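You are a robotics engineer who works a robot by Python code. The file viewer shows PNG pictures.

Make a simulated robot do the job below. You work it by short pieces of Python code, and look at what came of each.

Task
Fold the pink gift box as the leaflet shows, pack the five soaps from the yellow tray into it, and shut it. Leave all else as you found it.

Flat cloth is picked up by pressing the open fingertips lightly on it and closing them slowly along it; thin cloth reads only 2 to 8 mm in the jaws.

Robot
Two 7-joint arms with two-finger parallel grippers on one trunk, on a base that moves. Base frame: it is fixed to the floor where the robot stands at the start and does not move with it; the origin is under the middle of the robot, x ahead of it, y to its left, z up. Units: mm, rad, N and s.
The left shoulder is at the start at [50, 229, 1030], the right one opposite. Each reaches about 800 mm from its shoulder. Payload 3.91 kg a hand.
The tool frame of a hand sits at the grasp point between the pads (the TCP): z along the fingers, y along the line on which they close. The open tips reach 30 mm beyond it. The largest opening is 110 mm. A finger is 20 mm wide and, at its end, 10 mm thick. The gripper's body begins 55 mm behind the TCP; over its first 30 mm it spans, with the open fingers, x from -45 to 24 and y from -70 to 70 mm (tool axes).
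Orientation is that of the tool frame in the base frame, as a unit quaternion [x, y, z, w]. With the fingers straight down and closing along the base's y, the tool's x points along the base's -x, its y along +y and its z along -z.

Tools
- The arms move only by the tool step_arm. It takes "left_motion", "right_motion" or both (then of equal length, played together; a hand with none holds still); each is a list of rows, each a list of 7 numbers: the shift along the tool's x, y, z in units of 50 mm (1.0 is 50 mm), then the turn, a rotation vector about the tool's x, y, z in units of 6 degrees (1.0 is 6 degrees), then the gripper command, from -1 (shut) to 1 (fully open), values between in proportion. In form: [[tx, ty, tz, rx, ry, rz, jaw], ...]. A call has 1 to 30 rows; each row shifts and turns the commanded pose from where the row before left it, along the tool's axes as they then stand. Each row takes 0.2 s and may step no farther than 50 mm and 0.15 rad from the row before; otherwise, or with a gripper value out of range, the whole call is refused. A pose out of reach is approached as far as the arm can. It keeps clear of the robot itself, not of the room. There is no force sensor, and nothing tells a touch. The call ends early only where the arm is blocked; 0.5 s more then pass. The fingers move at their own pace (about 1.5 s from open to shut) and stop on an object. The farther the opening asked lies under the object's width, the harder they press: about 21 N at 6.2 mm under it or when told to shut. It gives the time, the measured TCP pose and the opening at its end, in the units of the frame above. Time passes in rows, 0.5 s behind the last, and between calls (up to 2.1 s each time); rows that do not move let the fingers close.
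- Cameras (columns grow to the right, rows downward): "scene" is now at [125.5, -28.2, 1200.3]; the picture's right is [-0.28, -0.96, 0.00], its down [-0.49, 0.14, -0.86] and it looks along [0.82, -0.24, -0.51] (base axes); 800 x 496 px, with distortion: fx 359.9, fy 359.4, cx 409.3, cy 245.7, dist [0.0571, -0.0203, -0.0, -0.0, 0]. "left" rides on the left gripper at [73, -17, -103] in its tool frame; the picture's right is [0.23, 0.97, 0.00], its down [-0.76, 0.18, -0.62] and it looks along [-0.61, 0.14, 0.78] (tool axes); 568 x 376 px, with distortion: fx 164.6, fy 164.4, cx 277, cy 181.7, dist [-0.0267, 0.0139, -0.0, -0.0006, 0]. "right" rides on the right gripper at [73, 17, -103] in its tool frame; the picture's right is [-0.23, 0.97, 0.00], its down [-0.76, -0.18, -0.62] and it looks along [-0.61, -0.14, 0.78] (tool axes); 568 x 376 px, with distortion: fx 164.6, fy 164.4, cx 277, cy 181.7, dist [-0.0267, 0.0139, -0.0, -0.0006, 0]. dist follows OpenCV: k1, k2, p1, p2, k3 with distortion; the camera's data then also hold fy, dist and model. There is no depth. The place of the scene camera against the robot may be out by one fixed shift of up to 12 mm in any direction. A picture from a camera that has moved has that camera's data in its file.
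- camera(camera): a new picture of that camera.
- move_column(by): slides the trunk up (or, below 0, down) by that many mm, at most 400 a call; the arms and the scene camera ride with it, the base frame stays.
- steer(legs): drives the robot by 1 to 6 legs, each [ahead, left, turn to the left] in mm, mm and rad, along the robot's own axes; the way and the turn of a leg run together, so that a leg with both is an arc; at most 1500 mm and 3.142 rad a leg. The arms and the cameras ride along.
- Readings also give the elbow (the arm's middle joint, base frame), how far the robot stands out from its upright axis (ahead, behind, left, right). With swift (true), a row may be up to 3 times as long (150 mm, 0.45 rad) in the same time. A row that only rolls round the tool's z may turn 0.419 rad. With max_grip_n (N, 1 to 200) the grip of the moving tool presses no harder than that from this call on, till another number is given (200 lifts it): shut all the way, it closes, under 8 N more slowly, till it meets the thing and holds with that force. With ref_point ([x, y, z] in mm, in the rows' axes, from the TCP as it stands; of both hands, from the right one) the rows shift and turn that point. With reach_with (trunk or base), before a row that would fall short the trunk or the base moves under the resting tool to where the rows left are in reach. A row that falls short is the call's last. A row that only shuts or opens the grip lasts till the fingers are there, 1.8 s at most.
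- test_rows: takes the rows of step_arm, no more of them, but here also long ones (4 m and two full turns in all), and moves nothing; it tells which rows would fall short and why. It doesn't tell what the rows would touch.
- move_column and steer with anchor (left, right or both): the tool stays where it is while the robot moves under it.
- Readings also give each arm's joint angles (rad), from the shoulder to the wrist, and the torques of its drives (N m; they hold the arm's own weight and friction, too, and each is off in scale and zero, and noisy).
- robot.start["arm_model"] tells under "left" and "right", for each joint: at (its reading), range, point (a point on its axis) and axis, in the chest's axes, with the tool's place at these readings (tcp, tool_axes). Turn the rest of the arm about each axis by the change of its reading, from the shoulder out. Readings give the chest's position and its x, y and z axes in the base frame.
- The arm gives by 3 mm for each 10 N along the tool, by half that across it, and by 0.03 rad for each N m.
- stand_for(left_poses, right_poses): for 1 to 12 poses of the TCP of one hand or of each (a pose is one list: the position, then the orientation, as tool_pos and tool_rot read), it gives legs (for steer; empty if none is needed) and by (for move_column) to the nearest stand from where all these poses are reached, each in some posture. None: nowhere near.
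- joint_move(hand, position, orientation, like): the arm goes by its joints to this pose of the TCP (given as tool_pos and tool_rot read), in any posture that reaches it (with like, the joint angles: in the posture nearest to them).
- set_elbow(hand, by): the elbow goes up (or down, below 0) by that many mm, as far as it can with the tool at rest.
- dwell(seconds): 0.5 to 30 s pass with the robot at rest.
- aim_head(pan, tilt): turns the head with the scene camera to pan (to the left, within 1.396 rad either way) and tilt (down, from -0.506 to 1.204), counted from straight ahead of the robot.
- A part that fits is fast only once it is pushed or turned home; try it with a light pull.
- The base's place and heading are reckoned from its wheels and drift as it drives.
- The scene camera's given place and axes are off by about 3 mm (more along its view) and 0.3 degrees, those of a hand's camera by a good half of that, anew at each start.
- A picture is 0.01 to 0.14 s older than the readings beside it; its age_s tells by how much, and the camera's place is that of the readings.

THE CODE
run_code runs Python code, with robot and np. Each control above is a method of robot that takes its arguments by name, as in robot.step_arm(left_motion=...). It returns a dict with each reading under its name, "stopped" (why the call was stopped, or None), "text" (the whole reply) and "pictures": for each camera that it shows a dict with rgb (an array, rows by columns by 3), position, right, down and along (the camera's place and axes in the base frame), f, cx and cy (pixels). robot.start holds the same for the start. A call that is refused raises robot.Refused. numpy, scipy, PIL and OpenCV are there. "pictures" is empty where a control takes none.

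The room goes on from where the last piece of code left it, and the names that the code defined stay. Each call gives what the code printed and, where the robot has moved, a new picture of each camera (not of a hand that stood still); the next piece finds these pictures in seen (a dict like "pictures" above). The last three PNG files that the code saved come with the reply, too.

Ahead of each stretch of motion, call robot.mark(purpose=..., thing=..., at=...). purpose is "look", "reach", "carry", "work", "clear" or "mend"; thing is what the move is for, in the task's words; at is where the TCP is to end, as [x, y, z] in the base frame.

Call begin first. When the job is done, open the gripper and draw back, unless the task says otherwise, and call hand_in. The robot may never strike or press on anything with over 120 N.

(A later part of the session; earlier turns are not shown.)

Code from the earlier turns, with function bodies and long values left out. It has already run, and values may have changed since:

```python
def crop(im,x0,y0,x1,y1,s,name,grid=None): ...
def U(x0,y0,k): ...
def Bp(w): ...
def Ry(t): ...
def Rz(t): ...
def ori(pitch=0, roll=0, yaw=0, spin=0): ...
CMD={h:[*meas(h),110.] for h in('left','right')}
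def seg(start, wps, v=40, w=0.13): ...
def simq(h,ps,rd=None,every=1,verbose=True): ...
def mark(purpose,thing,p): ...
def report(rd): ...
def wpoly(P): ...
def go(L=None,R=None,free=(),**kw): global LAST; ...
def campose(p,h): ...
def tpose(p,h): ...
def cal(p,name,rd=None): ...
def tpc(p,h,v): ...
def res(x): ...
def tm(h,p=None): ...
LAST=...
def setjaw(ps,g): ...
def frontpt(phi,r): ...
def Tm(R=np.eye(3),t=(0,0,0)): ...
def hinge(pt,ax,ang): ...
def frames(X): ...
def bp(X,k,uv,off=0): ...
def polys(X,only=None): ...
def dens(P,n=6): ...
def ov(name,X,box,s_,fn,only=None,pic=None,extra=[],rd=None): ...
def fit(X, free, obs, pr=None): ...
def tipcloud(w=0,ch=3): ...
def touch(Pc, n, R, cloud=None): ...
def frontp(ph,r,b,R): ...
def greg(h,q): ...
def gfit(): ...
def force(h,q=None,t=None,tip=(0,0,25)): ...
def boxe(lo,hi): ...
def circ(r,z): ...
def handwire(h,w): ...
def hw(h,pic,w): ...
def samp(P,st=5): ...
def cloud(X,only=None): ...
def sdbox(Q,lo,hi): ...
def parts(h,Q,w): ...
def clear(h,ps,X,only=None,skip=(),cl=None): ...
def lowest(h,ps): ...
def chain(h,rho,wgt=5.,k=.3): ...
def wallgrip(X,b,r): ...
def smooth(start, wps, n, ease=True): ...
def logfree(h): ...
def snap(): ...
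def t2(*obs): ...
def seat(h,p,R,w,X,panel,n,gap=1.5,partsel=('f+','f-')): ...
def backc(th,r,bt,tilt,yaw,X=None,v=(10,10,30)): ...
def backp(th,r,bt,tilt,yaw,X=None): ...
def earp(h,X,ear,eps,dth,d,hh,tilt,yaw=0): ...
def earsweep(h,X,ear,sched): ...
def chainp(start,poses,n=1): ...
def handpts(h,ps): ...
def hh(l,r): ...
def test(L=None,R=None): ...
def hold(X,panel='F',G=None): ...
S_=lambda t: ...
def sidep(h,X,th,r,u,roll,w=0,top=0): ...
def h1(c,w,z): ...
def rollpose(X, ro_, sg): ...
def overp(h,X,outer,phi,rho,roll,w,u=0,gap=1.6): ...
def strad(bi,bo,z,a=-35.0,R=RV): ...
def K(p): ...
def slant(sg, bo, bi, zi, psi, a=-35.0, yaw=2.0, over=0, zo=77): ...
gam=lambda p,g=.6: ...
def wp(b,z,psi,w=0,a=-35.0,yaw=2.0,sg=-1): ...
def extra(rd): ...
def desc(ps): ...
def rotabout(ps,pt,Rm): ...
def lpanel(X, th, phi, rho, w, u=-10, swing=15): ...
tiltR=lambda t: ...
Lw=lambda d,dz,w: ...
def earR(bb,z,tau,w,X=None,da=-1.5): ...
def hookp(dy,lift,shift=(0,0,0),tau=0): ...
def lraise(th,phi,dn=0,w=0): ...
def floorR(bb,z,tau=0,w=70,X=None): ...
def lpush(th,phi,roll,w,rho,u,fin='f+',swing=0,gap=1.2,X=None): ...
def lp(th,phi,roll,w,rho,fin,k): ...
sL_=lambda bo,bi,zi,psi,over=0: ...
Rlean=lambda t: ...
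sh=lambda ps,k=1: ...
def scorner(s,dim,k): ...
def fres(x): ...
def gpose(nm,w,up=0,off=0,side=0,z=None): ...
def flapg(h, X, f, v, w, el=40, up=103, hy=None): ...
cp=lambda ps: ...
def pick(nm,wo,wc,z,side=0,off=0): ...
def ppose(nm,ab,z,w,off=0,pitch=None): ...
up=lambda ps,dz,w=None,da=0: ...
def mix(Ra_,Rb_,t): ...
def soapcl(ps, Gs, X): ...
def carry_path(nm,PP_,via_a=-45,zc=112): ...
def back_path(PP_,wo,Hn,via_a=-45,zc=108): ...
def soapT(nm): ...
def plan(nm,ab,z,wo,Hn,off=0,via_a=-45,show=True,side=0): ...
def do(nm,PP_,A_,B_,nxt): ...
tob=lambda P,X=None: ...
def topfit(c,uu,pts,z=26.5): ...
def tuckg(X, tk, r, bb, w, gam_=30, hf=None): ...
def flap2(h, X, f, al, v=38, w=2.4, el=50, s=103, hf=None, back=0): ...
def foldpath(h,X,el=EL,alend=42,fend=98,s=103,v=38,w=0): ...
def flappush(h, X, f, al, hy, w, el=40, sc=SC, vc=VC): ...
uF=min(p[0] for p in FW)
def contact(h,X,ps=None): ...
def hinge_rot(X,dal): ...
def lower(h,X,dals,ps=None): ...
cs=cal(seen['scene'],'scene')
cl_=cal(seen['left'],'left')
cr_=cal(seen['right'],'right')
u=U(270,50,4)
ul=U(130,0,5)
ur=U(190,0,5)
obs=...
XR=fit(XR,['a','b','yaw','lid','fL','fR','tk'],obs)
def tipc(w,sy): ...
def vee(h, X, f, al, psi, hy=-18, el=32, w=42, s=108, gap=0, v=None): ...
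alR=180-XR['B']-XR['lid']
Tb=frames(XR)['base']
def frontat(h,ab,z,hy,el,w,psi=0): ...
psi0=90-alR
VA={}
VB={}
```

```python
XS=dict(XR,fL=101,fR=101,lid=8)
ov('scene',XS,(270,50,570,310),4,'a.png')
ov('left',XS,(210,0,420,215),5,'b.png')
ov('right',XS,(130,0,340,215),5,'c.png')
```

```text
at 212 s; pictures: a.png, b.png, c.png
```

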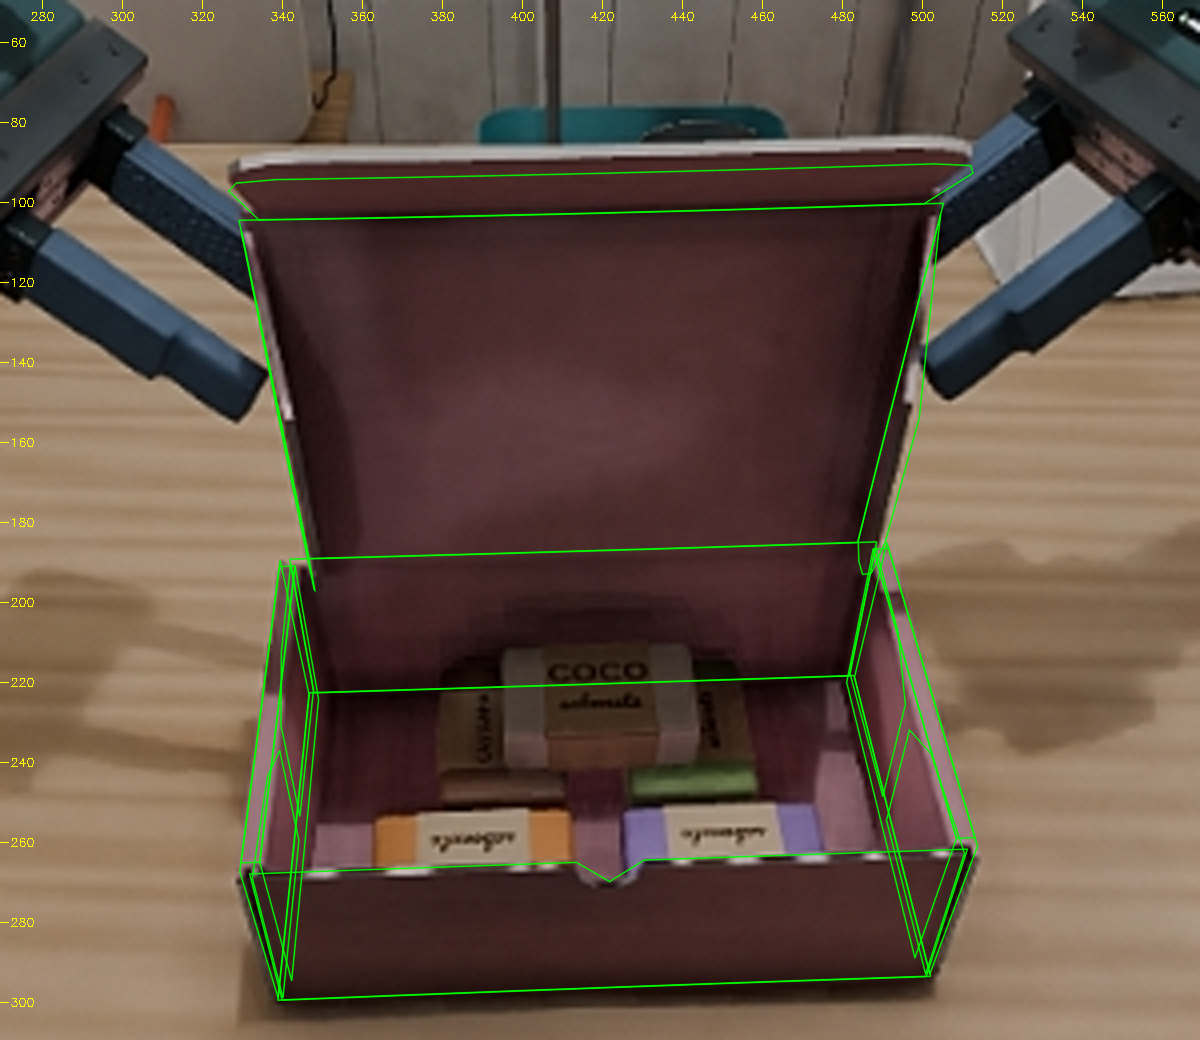

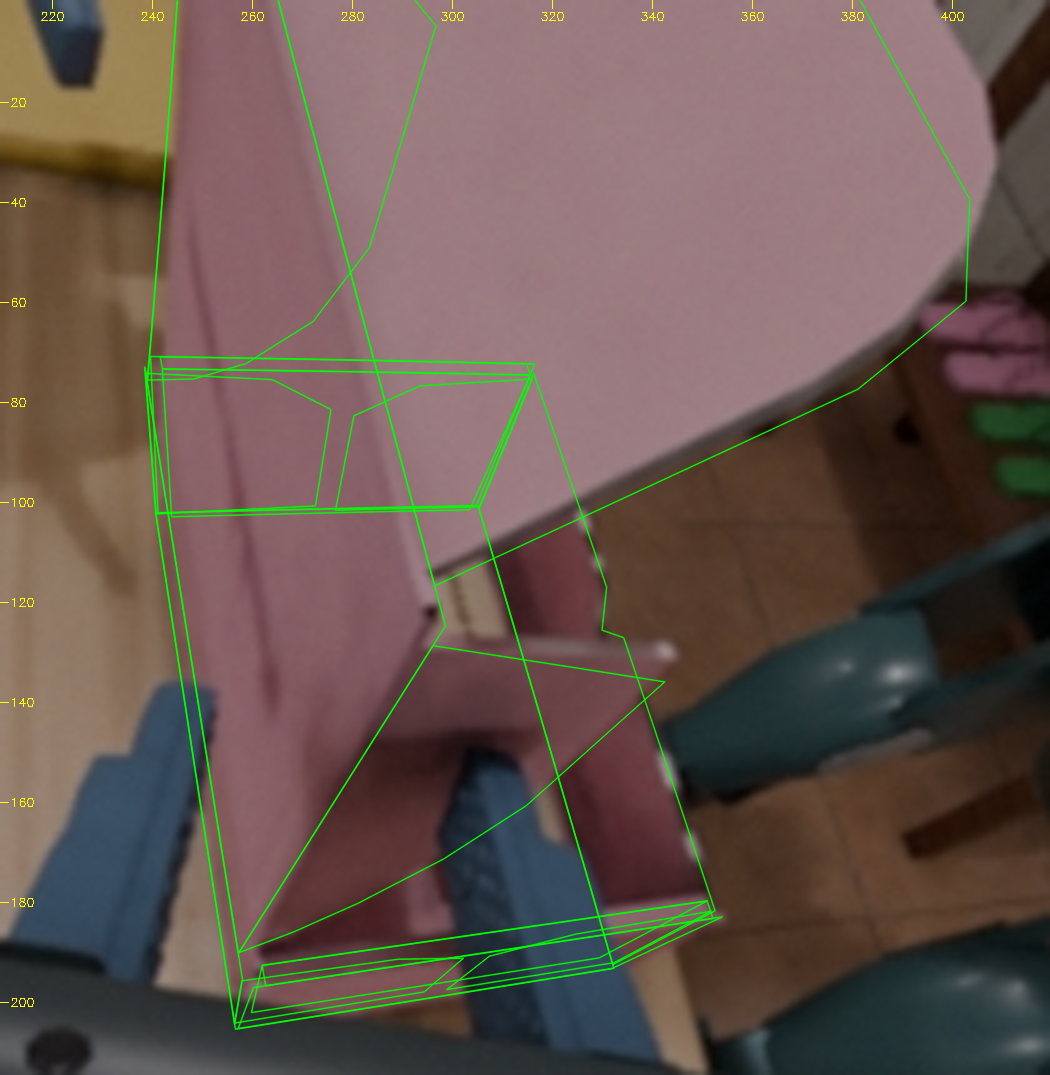

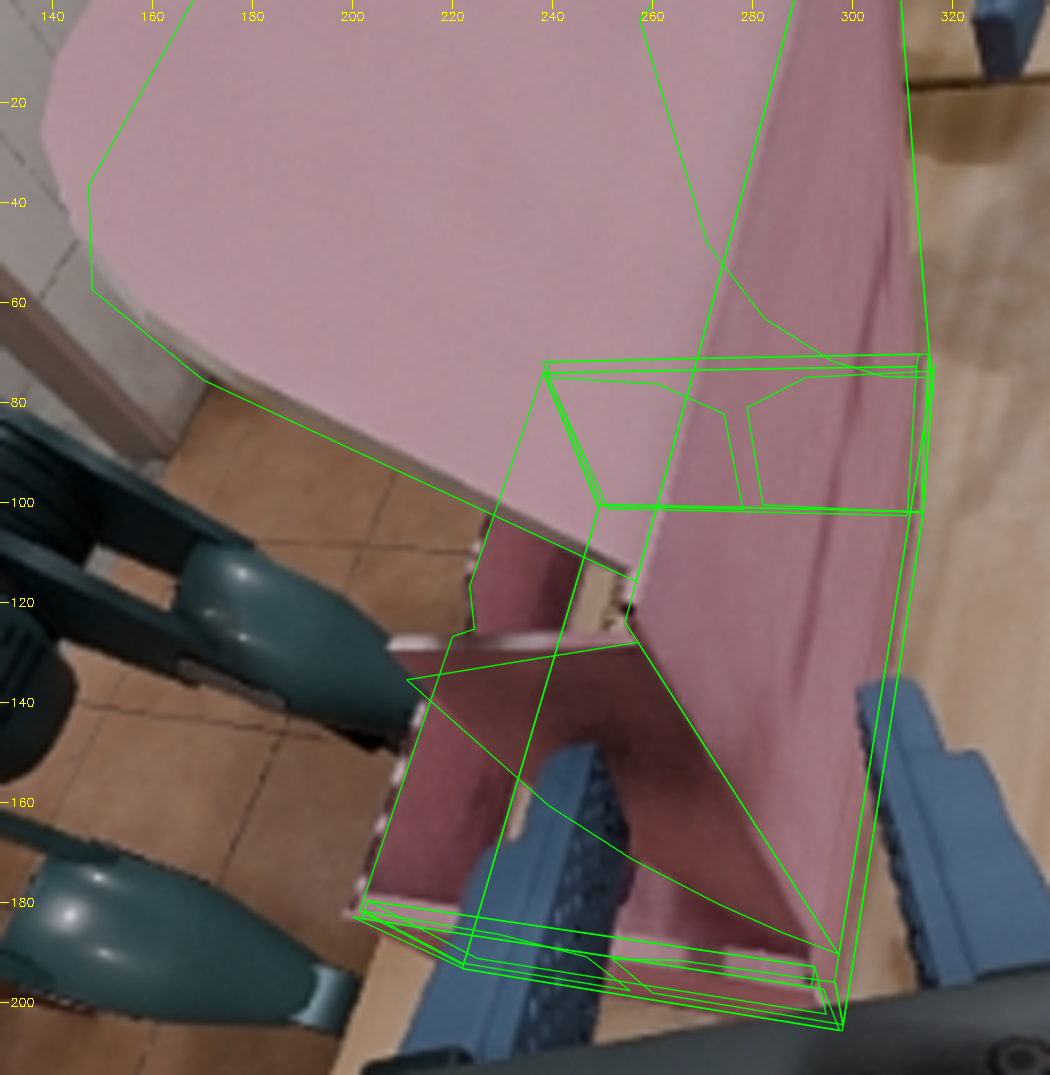

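```python
XS=dict(XR,a=XR['a']-.5,fL=104,fR=104,lid=6.5,tk=46)
als=[85,81,76,70,65,61,59]
VC_={h:[vee(h,XS,103.5,al,90-al,w=w)[0] for al,w in zip(als,(40,36,36,36,36,36,36))] for h in('left','right')}
for h in VC_: print(desc(CMD[h]),[desc(p)[0] for p in VC_[h]])
mark('work','pink gift box: lower the lid with the flaps inside',VC_['right'][-1][0])
rd=go(L=VC_['left'],R=VC_['right']); print(force('left'),force('right'))
```

```text
([50.1, 86.5, 174.0], 'roll', np.float64(-56.7), 'w', 44) [[38.1, 86.1, 172.5], [33.2, 87.4, 170.9], [24.9, 87.0, 167.9], [15.4, 86.6, 163.4], [7.9, 86.3, 159.0], [2.1, 86.0, 154.9], [-0.6, 85.9, 152.8]]
([58.9, -111.8, 174.0], 'roll', np.float64(56.0), 'w', 44) [[46.9, -112.5, 172.5], [42.1, -114.2, 170.9], [33.9, -114.6, 167.9], [24.3, -115.0, 163.4], [16.8, -115.3, 159.0], [11.1, -115.6, 154.9], [8.3, -115.7, 152.8]]
t 213.8 stopped None
left tcp [ -4.  110.6 171.7] err [-0.9  0.6  1.2] rot [-0.1 -0.2 -0.1] w 36.5 q [ 1.11  0.87 -1.03  1.74 -1.19  1.08 -1.46] tau [9.99, 0.87, 5.43, 4.05, 0.84, -0.38, -0.18]
right tcp [   7.  -141.3  171. ] err [-0.9 -1.4  0.5] rot [-0.2 -0.   0. ] w 36.3 q [ 0.82  0.61 -0.47  1.62  1.69 -1.54  1.62] tau [11.86, 2.37, 4.48, 3.8, 0.91, 0.37, -0.02]
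[-0.6 -2.5 -1.8] [-1.1  2.2  0.5]
at 214 s; pictures: scene, right, left
```

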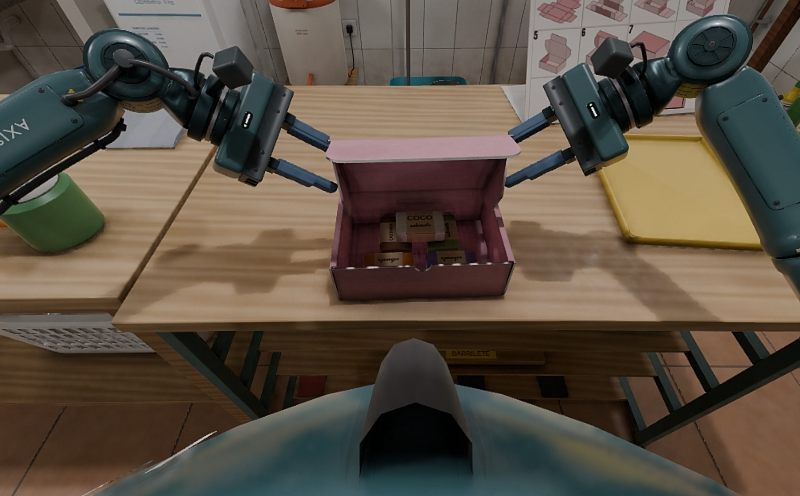

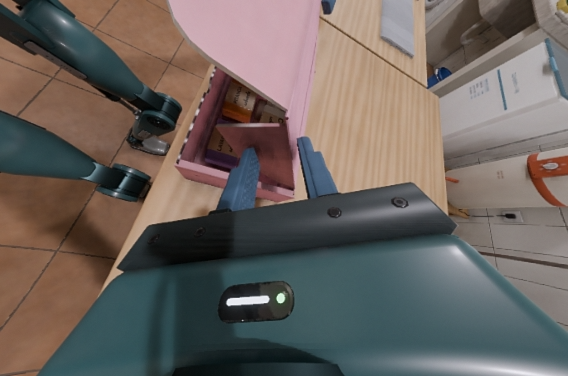

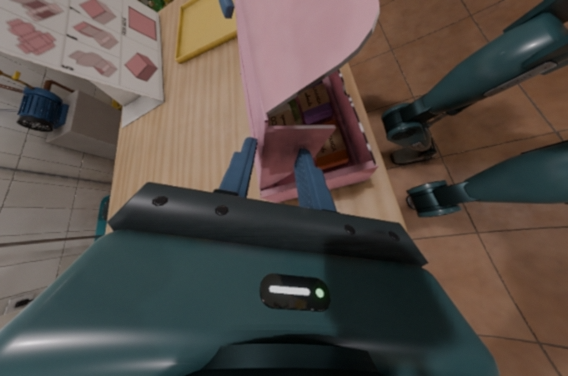

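```python
XT=dict(XS,fL=101,fR=101,lid=180-59-XS['B'])
ov('scene',XT,(270,100,570,310),4,'a.png')
ov('left',XT,(220,0,430,215),5,'b.png')
ov('right',XT,(130,0,340,215),5,'c.png')
for al in(40,35,32,30):
    l,Xe,inf=vee('left',XS,103.5,al,90-al,w=36); Xe['fL']=101; print(al,inf,clear('left',l,Xe)[:5],lowest('left',l), 'tuck tip z',bp(Xe,'tk',(361,0)).round())
```

```text
40 {'v': np.float64(33.6), 'd': np.float64(17.7), 'sb': np.float64(108.0), 'gap': np.float64(-0.0)} [(1.5, 'f+', 'fL'), (1.8, 'f-', 'lid'), (6.7, 'f-', 'fL'), (27.1, 'f+', 'iL'), (27.1, 'f+', 'sL')] {'body': 122, 'cam': 227, 'wrist': 195, 'tip': np.float64(104.9)} tuck tip z [-109.  -20.  163.]
35 {'v': np.float64(33.6), 'd': np.float64(17.7), 'sb': np.float64(108.0), 'gap': np.float64(-0.0)} [(1.5, 'f+', 'fL'), (1.8, 'f-', 'lid'), (6.7, 'f-', 'fL'), (18.6, 'f+', 'sL'), (18.7, 'f+', 'iL')] {'body': 111, 'cam': 212, 'wrist': 182, 'tip': np.float64(96.5)} tuck tip z [-116.  -20.  148.]
32 {'v': np.float64(33.6), 'd': np.float64(17.7), 'sb': np.float64(108.0), 'gap': np.float64(-0.0)} [(1.5, 'f+', 'fL'), (1.8, 'f-', 'lid'), (6.7, 'f-', 'fL'), (13.6, 'f+', 'iL'), (13.6, 'f+', 'sL')] {'body': 105, 'cam': 202, 'wrist': 174, 'tip': np.float64(91.3)} tuck tip z [-119.  -20.  138.]
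30 {'v': np.float64(33.6), 'd': np.float64(17.7), 'sb': np.float64(108.0), 'gap': np.float64(-0.0)} [(1.5, 'f+', 'fL'), (1.8, 'f-', 'lid'), (6.7, 'f-', 'fL'), (10.2, 'f+', 'sL'), (10.3, 'f+', 'iL')] {'body': 100, 'cam': 196, 'wrist': 168, 'tip': np.float64(87.8)} tuck tip z [-121.  -20.  131.]
at 214 s; pictures: a.png, b.png, c.png
```

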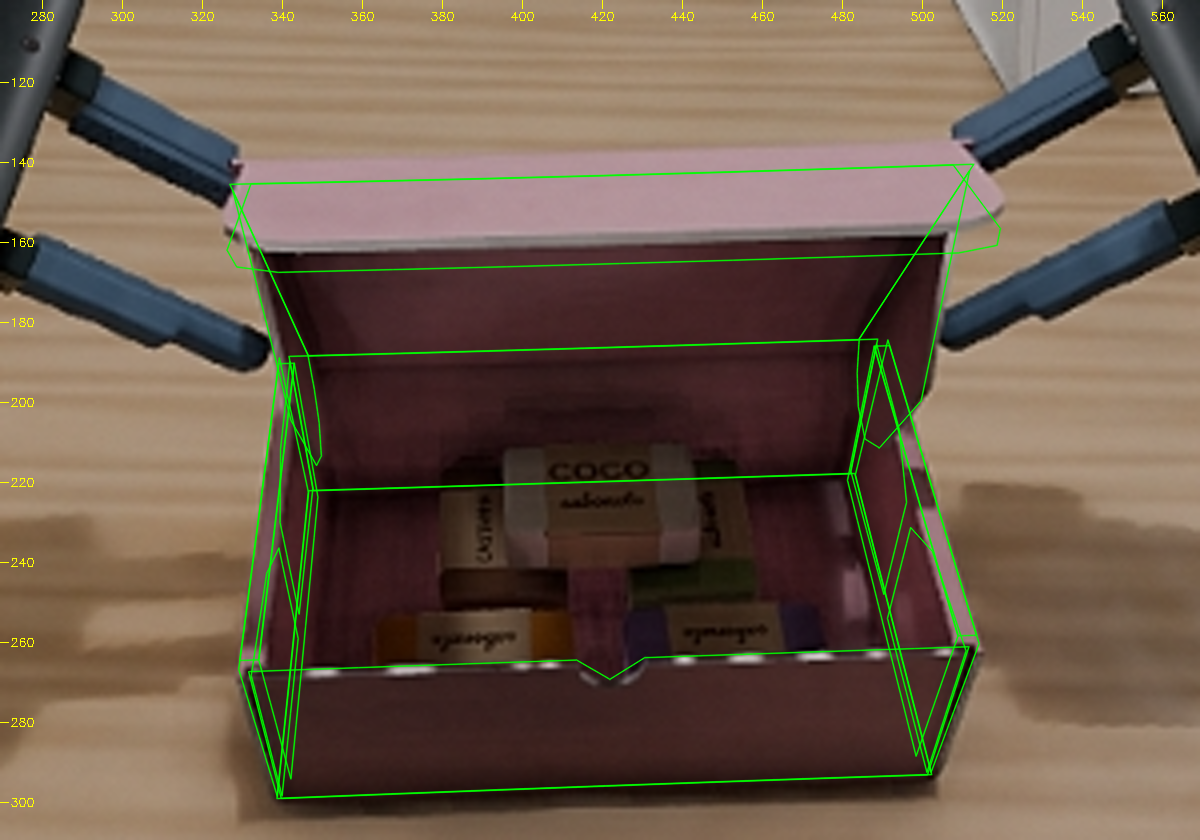

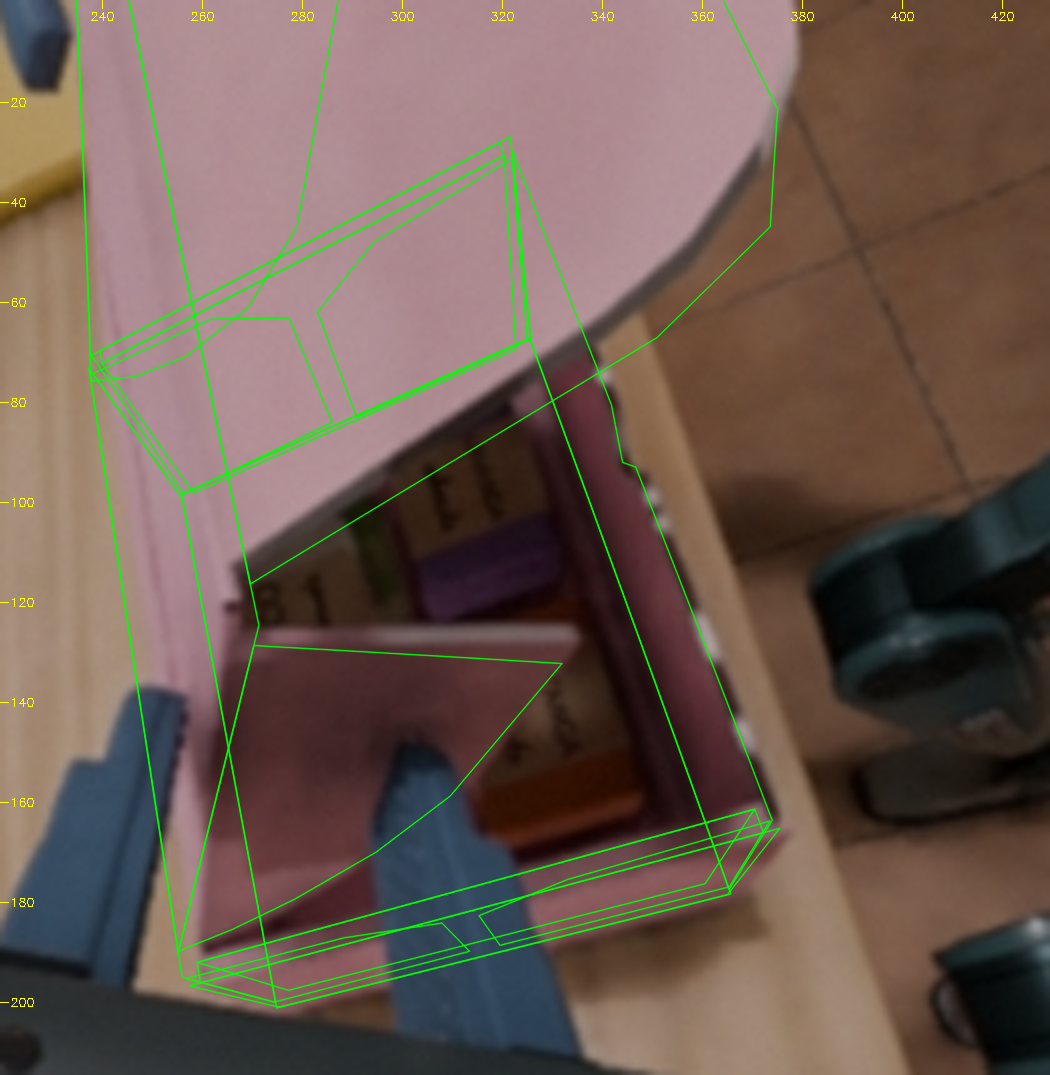

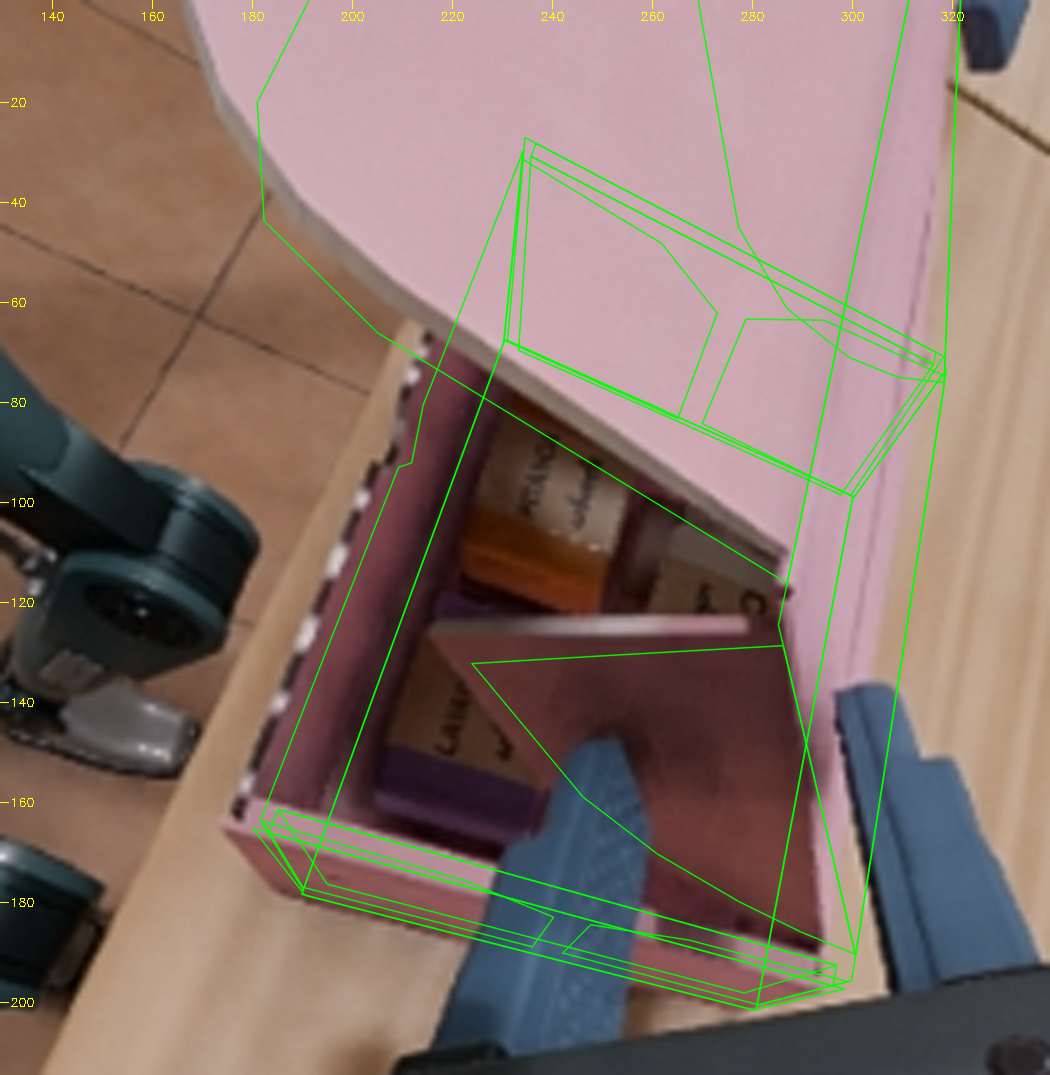

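```python
als=[56,51,45,39,34,31,30]
VD={h:[vee(h,XS,102.5,al,90-al,w=36)[0] for al in als] for h in('left','right')}
mark('work','pink gift box: lower the lid with the flaps inside',VD['right'][-1][0])
if test(VD['left'],VD['right']):
    rd=go(L=VD['left'],R=VD['right']); print(force('left'),force('right'))
```

```text
7 every row is in reach
t 215.5 stopped None
left tcp [-41.3 110.1 128.1] err [0.1 1.1 1. ] rot [-0.   0.2  0.1] w 36.6 q [ 0.87  1.06 -1.05  2.08 -1.56  0.61 -1.63] tau [9.04, 2.64, 5.96, 4.23, 0.52, -0.75, -0.15]
right tcp [ -30.1 -144.1  127.3] err [ 0.1 -1.8  0.2] rot [-0.2 -0.1 -0.1] w 36.5 q [ 0.42  0.72 -0.33  1.97  1.51 -1.16  1.26] tau [9.27, 3.32, 3.62, 3.43, 0.43, 0.47, -0.02]
[-0.3 -0.9  0.2] [ 1.3  3.9 -1.5]
at 216 s; pictures: scene, right, left
```

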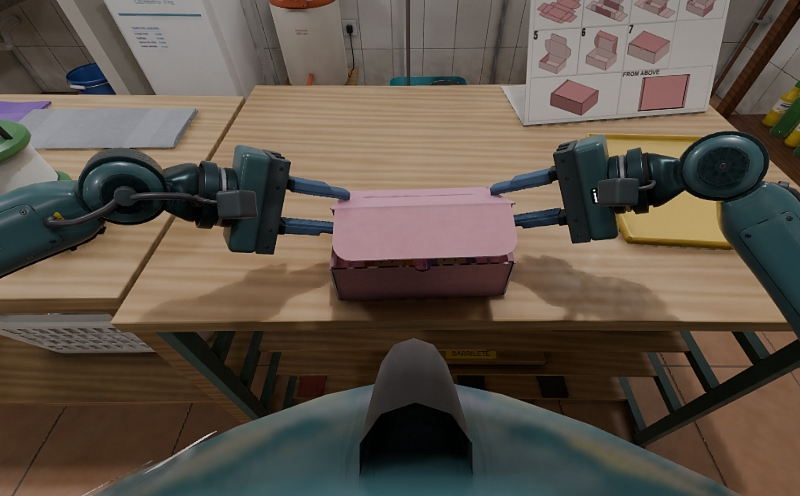

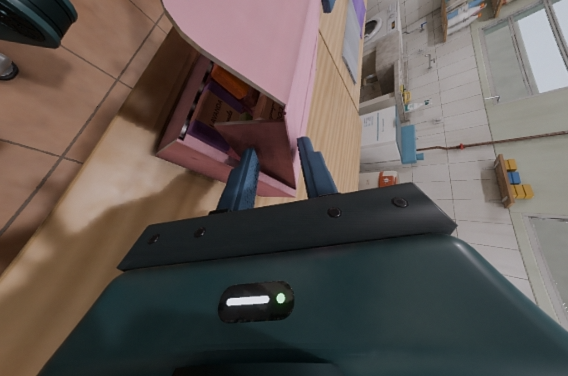

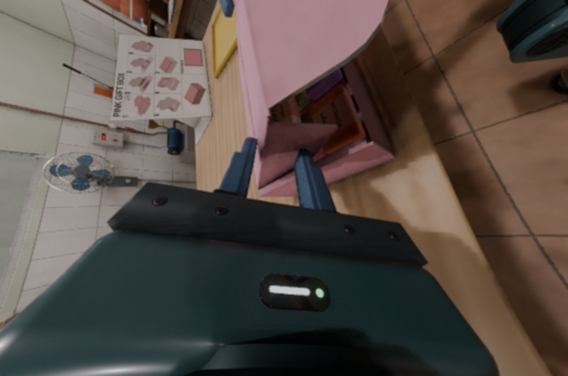

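```python
XU=dict(XS,fL=101,fR=101,lid=180-32-XS['B'])
ov('scene',XU,(290,160,550,310),4.6,'a.png')
crop(gam(seen['left'],.65),220,0,430,215,5,'b.png',grid=20)
crop(gam(seen['right'],.65),130,0,340,215,5,'c.png',grid=20)
```

```text
at 216 s; pictures: a.png, b.png, c.png
```

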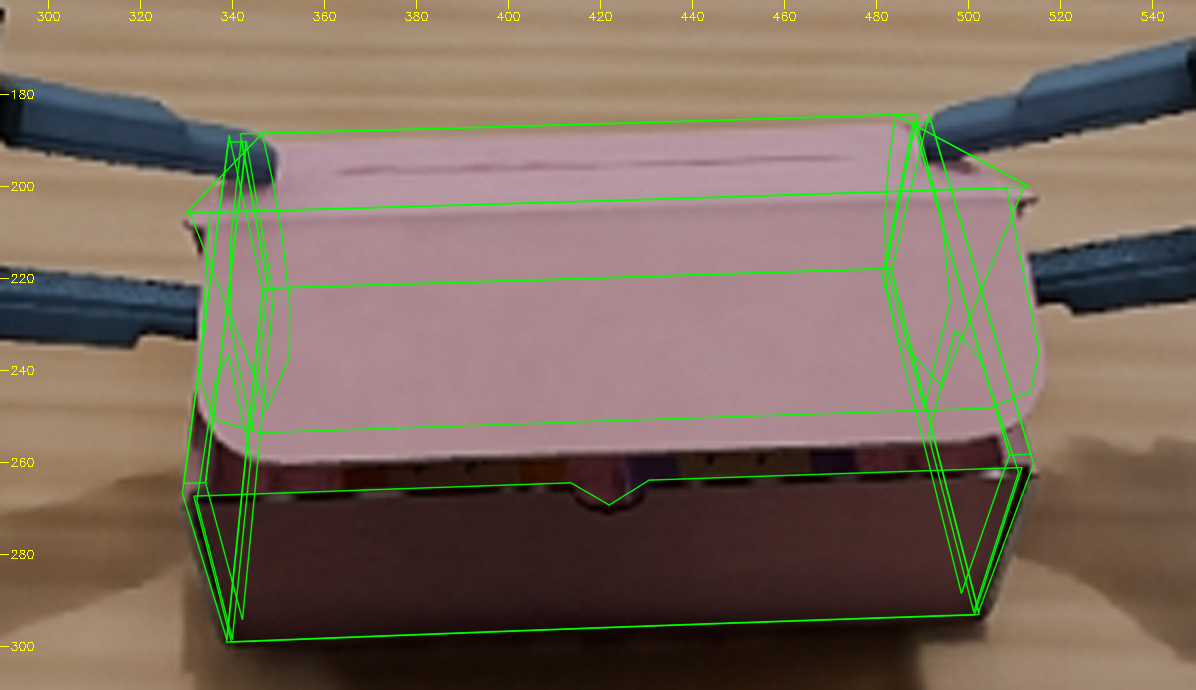

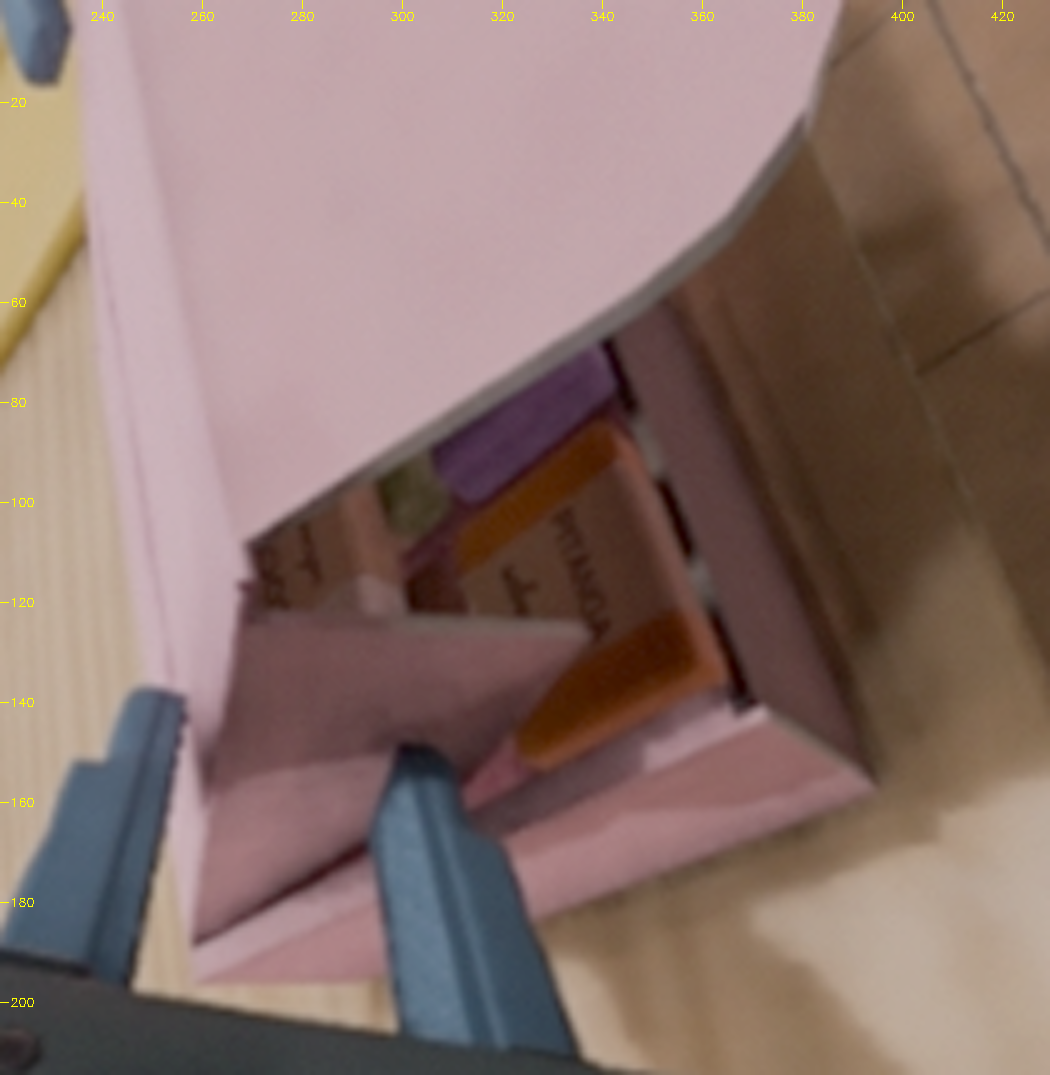

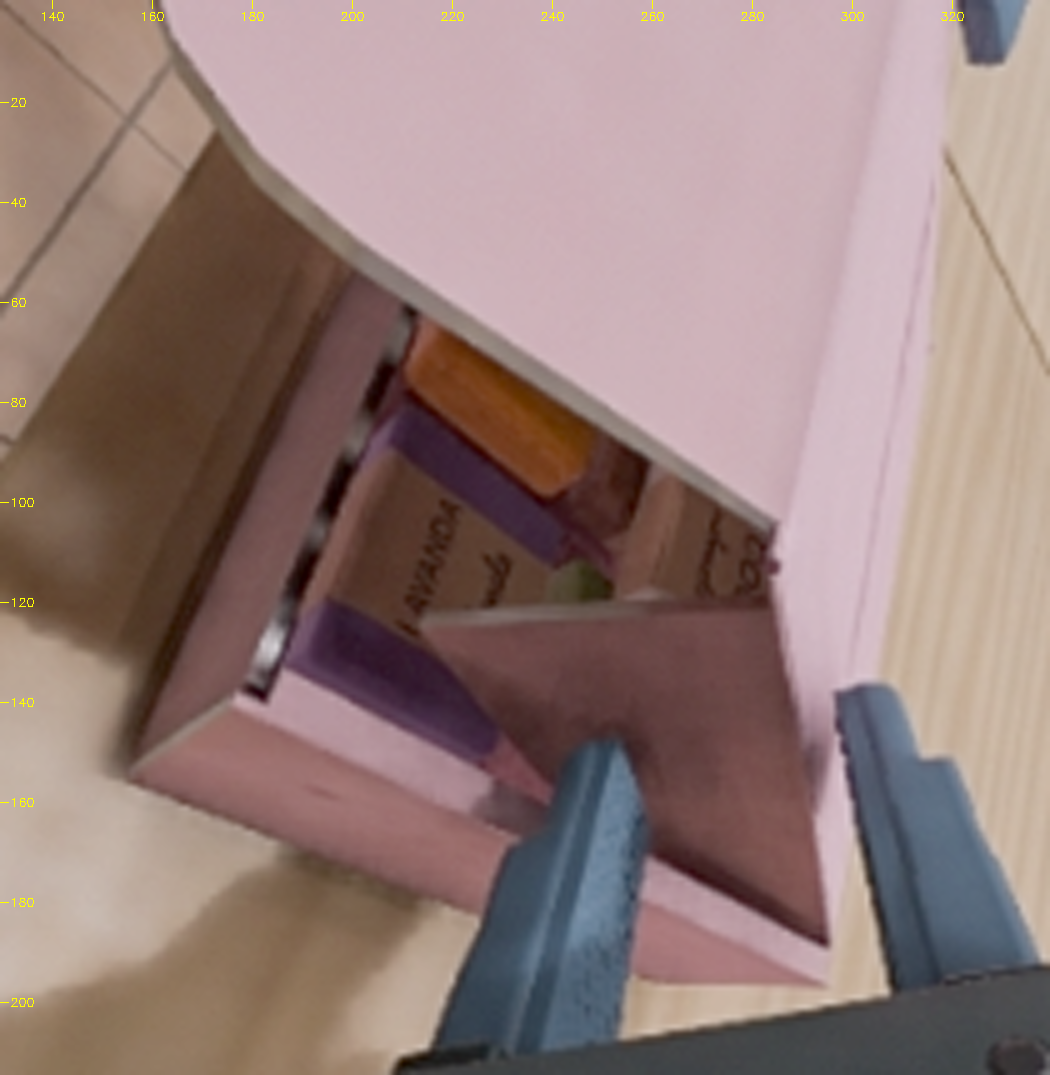

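```python
cs=cal(seen['scene'],'scene'); cl_=cal(seen['left'],'left'); cr_=cal(seen['right'],'right')
u=U(290,160,4.6); ul=U(220,0,5); ur=U(130,0,5)
pts={'lidL':[(cs,*u(186,222)),(cl_,*ul(243,583))],'lidR':[(cs,*u(1035,200)),(cr_,*ur(775,566))],
 'tkrootL':[(cs,*u(203,226)),(cl_,*ul(249,545))],'tkrootR':[(cs,*u(1017,204)),(cr_,*ur(775,525))],
 'FtopL':[(cs,*u(192,503)),(cl_,*ul(745,708))],'FtopR':[(cs,*u(1027,474)),(cr_,*ur(255,695))],
 'wallFL':[(cs,*u(184,500)),(cl_,*ul(765,708))],'wallFR':[(cs,*u(1035,470)),(cr_,*ur(235,695))]}
for k,o in pts.items():
    P,e=t2(*o); print(k,P,tob(P,XU),np.round(e,1))
obs=[(cs,'lid',(298,108),u(186,222)),(cs,'lid',(298,-108),u(1035,200)),(cl_,'lid',(298,108),ul(243,583)),(cr_,'lid',(298,-108),ur(775,566)),
(cs,'F',(uF,116),u(192,503)),(cs,'F',(uF,-116),u(1027,474)),(cl_,'F',(uF,116),ul(745,708)),(cr_,'F',(uF,-116),ur(255,695)),
(cs,'tk',(363,0),u(622,452)),(cl_,'tk',(346,102),ul(655,280)),(cr_,'tk',(346,-102),ur(330,235))]
XU=fit(XU,['a','b','yaw','lid','tk','F'],obs); print(180-XU['B']-XU['lid'])
ov('scene',XU,(290,160,550,310),4.6,'a.png')
ov('left',XU,(220,0,430,215),5,'b.png')
ov('right',XU,(130,0,340,215),5,'c.png')
```

```text
lidL [-69.8  88.8 154.9] [-53.4 106.9 152.6] [[-0.   0.8]
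 [-1.6  0.2]]
lidR [ -61.4 -124.9  155.8] [ -54.4 -107.   153.5] [[-0. -0.]
 [-0. -0.]]
tkrootL [-71.   84.5 154.5] [-54.8 102.6 152.2] [[-0.   0.9]
 [-1.9  0.2]]
tkrootR [ -62.7 -120.2  155.6] [ -55.5 -102.3  153.3] [[-0. -0.]
 [-0. -0.]]
FtopL [-94.6  96.9  73.8] [-77.8 116.   71.5] [[ 0.2 -0.3]
 [ 0.7  0.2]]
FtopR [ -85.7 -135.2   75.6] [ -79.2 -116.2   73.3] [[-0.2 -0.3]
 [-0.7  0.1]]
wallFL [-97.2  98.7  77.3] [-80.3 118.   75. ] [[-0.2  0.3]
 [-0.7 -0.2]]
wallFR [ -87.7 -137.1   78.6] [ -81.3 -118.    76.3] [[ 0.3  0.3]
 [ 0.8 -0.2]]
{'a': np.float64(-20.1), 'b': np.float64(-15.8), 'yaw': np.float64(2.3), 'lid': np.float64(58.1), 'tk': np.float64(49.9), 'F': np.float64(96.2)} res [-1.3  0.1  0.5 -0.4 -2.8  2.3  0.5  2.1 -0.1 -0.5 -1.1  0.1  0.6  0.6 -0.3  0.4  0.6 -0.9  1.9 -0.5 -1.7  0.2]
33.14808456708135
at 216 s; pictures: a.png, b.png, c.png
```

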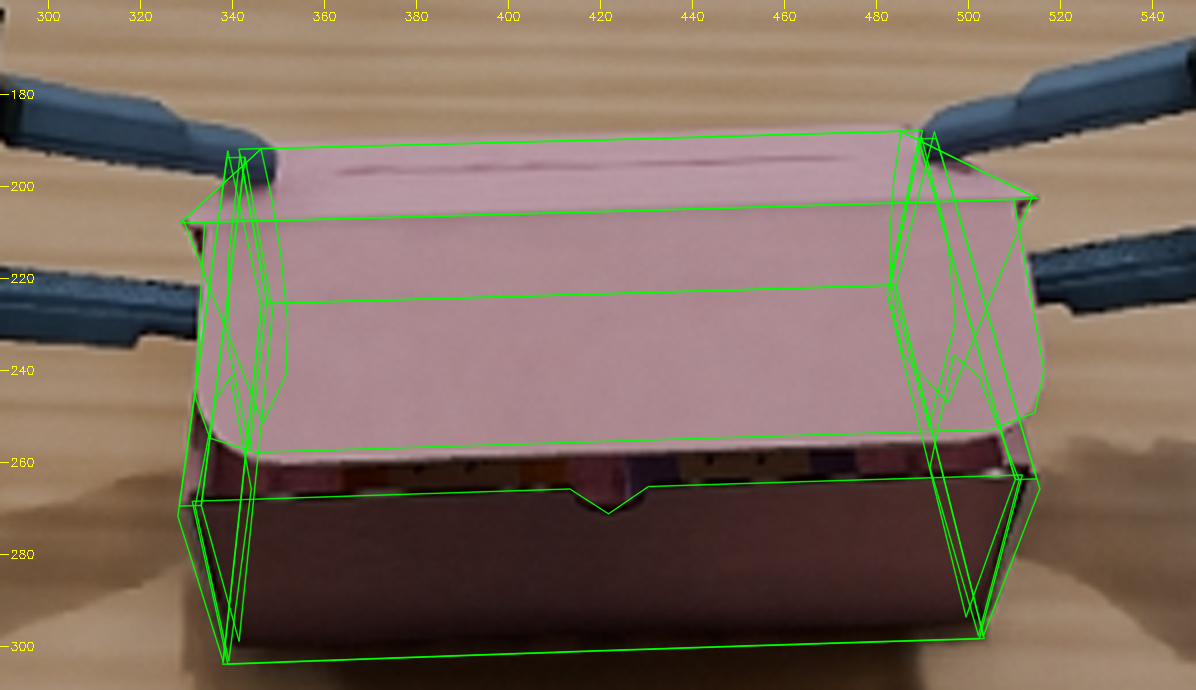

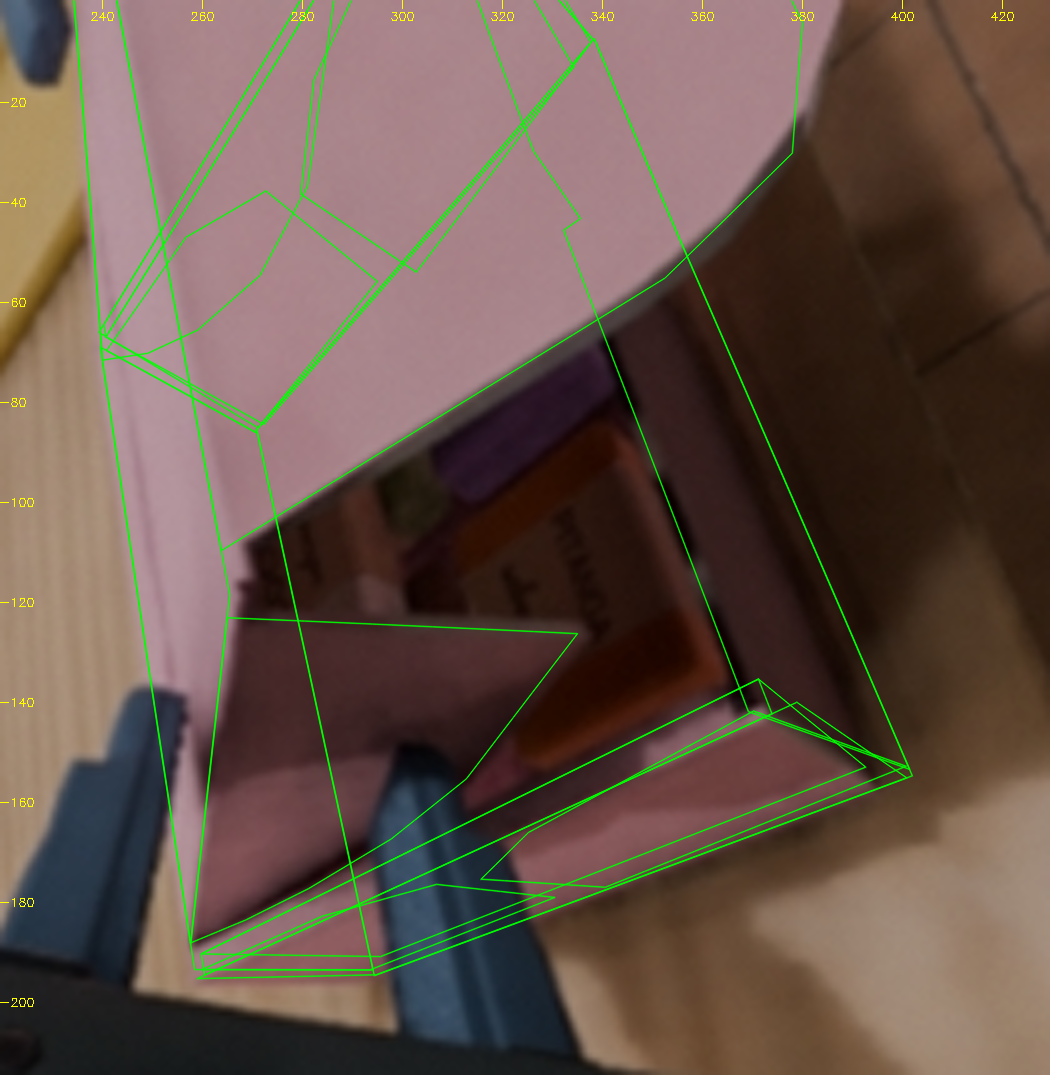

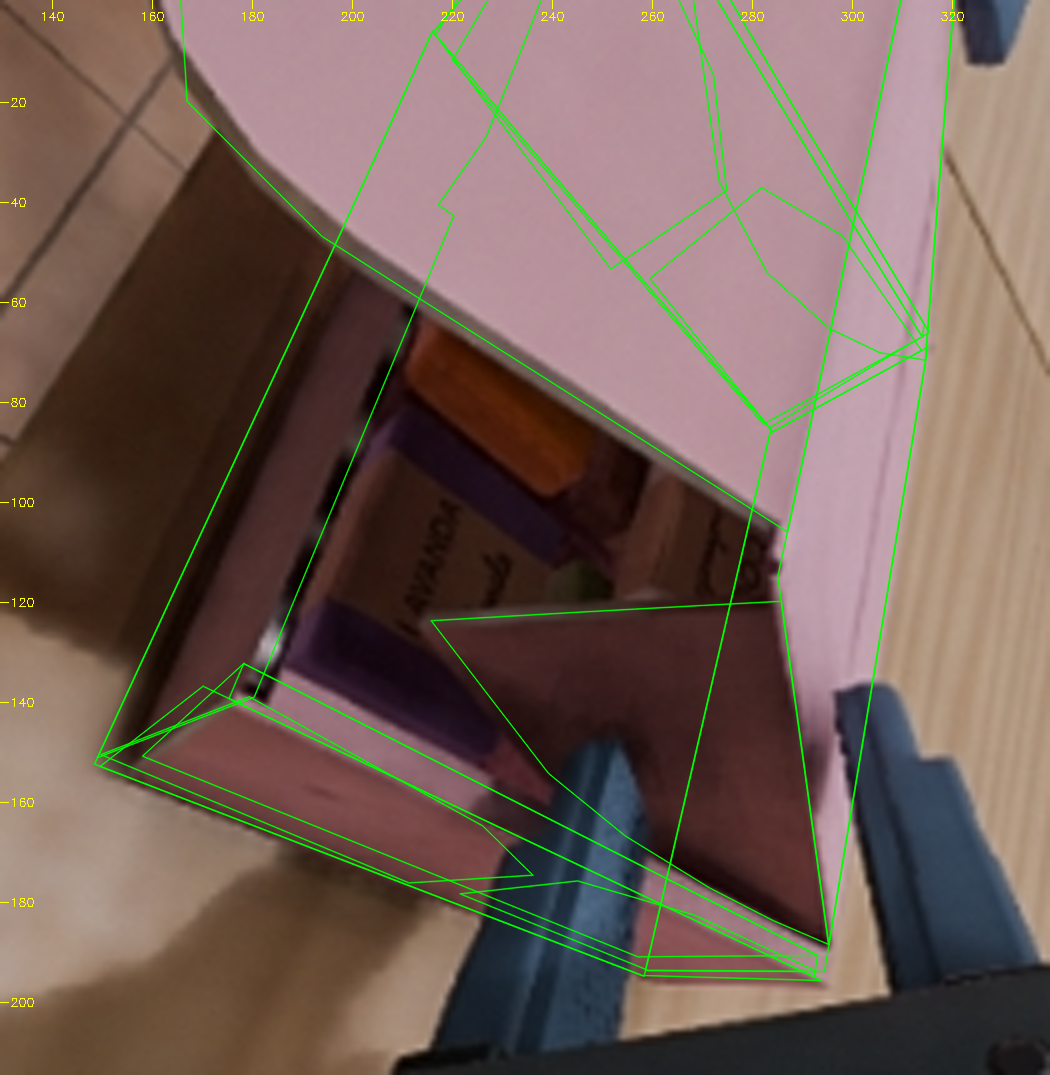

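```python
XU=fit(dict(XU,F=90.3,a=-14,B=93),['a','b','yaw','B','lid','tk'],obs+[(cl_,'base',(-77.5,117),ul(868,780)),(cr_,'base',(-77.5,-117),ur(135,772))])
alU=180-XU['B']-XU['lid']; print('alpha',alU)
XV=dict(XU,fL=89,fR=89)
def st(X,al,tk): return dict(X,lid=180-al-X['B'],tk=tk)
def vtuck(X,al,tk,d=45,r=32,bb=20,g=25,off=0,lift=0):
    # right hand astride the lid's front crease: pad-edge corners on the lid top (d) and on the tuck's outer face (r)
    T=frames(st(X,al,tk)); ct=(T['lid']@[298-d,bb,-1.3-lift,1])[:3]; cf=(T['tk']@[298+r,bb,-1.3-off,1])[:3]
    y=ct-cf; w=np.linalg.norm(y); y/=w; eb=T['base'][:3,1]; dn=np.cross(eb,y); dn*=-np.sign(dn[2])
    z=dn*np.cos(np.radians(g))+eb*np.sin(np.radians(g)); x=np.cross(y,z)
    if x[1]<0: x,y=-x,-y
    R=np.c_[x,y,z]; sx=np.sign(x@dn)
    return ((ct+cf)/2-R@np.array([10*sx,0,30]),R,w)
print('now',CMD['right'][1].round(2))
for al,tk in((alU,50),(alU,80),(alU,110),(25,110),(18,110)):
    ps=vtuck(XV,al,tk); Xe=st(XV,al,tk)
    print(round(al),tk,desc(ps),'z',ps[1][:,2].round(2),'x',ps[1][:,0].round(2),clear('right',ps,Xe)[:5],'tip',tob(bp(Xe,'tk',(363,0),-1.3),XV),hh(CMD['left'],ps))
pth=seg(CMD['right'],[vtuck(XV,alU,50)])+[vtuck(XV,alU,t) for t in(60,70,80,90,100,110)]+[vtuck(XV,a,110) for a in(28,23,18)]
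o=simq('right',pth,every=3); test(None,pth)
print('left now',CMD['left'][1].round(2),desc(CMD['left']))
```

```text
{'a': np.float64(-12.9), 'b': np.float64(-15.6), 'yaw': np.float64(2.3), 'B': np.float64(94.7), 'lid': np.float64(52.0), 'tk': np.float64(50.1)} res [-1.2  0.1  0.5 -0.4 -2.8  2.2  0.4  2.1 -0.1 -0.6 -1.   0.   0.6  0.4 -0.4  0.1  0.7 -0.9  1.8 -0.5 -1.8  0.2  0.6  1.6  0.1  1.1]
alpha 33.26105407451713
now [[-0.84  0.46  0.29]
 [ 0.47  0.33  0.82]
 [ 0.28  0.82 -0.49]]
33 50 ([-61.6, 11.5, 144.1], 'roll', np.float64(25.1), 'w', np.float64(71.1)) z [-0.22  0.41 -0.88] x [0.06 0.91 0.41] [(2.7, 'f+', 'lid'), (2.8, 'f-', 'tk'), (28.5, 'f-', 'lid'), (42.6, 'f+', 'tk'), (54.0, 'body', 'lid')] tip [-114.8   -0.   136. ] 55
33 80 ([-58.4, 11.6, 136.9], 'roll', np.float64(24.9), 'w', np.float64(61.2)) z [-0.03  0.42 -0.91] x [-0.03  0.91  0.42] [(2.4, 'f-', 'tk'), (2.5, 'f+', 'lid'), (22.4, 'f-', 'lid'), (38.8, 'f+', 'tk'), (45.7, 'body', 'tk')] tip [-97.7  -0.  107. ] 55
33 110 ([-52.0, 11.9, 132.7], 'roll', np.float64(25.5), 'w', np.float64(47.5)) z [ 0.12  0.43 -0.9 ] x [-0.1   0.9   0.42] [(2.0, 'f-', 'tk'), (2.4, 'f+', 'lid'), (13.2, 'f-', 'lid'), (34.3, 'f+', 'tk'), (39.4, 'body', 'lid')] tip [-68.4  -0.   90.5] 56
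25 110 ([-59.2, 11.6, 116.3], 'roll', np.float64(26.6), 'w', np.float64(47.5)) z [ 0.25  0.43 -0.87] x [-0.16  0.9   0.4 ] [(2.0, 'f-', 'tk'), (2.4, 'f+', 'lid'), (13.2, 'f-', 'lid'), (28.1, 'f-', 'F'), (34.3, 'f+', 'tk')] tip [-69.5   0.   70.2] 56
18 110 ([-63.4, 11.4, 101.8], 'roll', np.float64(27.8), 'w', np.float64(47.5)) z [ 0.35  0.44 -0.83] x [-0.21  0.9   0.39] [(2.0, 'f-', 'tk'), (2.4, 'f+', 'lid'), (10.0, 'f-', 'F'), (13.2, 'f-', 'lid'), (34.3, 'f+', 'tk')] tip [-68.2   0.   53. ] 60
0 [ 0.49  0.71 -0.39  2.    1.44 -1.21  1.46] 0.0 elbow [ 179. -424. -204.] wrist [ 404. -274.  -72.]
3 [ 0.72  0.6  -0.56  1.99  1.32 -1.45  1.97] 0.0 elbow [ 234. -396. -186.] wrist [ 414. -214.  -29.]
6 [ 0.91  0.44 -0.68  1.88  1.32 -1.68  2.36] 0.0 elbow [ 284. -350. -164.] wrist [ 436. -153.    5.]
9 [ 1.04  0.26 -0.75  1.68  1.4  -1.85  2.69] 0.0 elbow [ 318. -296. -141.] wrist [465. -94.  26.]
12 [ 1.05  0.24 -0.79  1.71  1.34 -1.84  2.77] 0.0 elbow [ 321. -289. -139.] wrist [451. -77.  29.]
15 [ 1.02  0.29 -0.82  1.85  1.2  -1.76  2.75] 0.0 elbow [ 314. -303. -146.] wrist [420. -78.  24.]
18 [ 0.93  0.37 -0.9   2.05  0.97 -1.64  2.75] 0.0 elbow [ 295. -325. -166.] wrist [368. -80.  -8.]
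19 [ 0.89  0.4  -0.94  2.11  0.86 -1.58  2.75] 0.0 elbow [ 285. -334. -174.] wrist [349. -81. -25.]
20 every row is in reach
left now [[-0.79 -0.49  0.36]
 [-0.54  0.29 -0.79]
 [ 0.28 -0.82 -0.49]] ([-30.5, 85.2, 112.3], 'roll', np.float64(-58.1), 'w', 36)
at 216 s; pictures: scene
```

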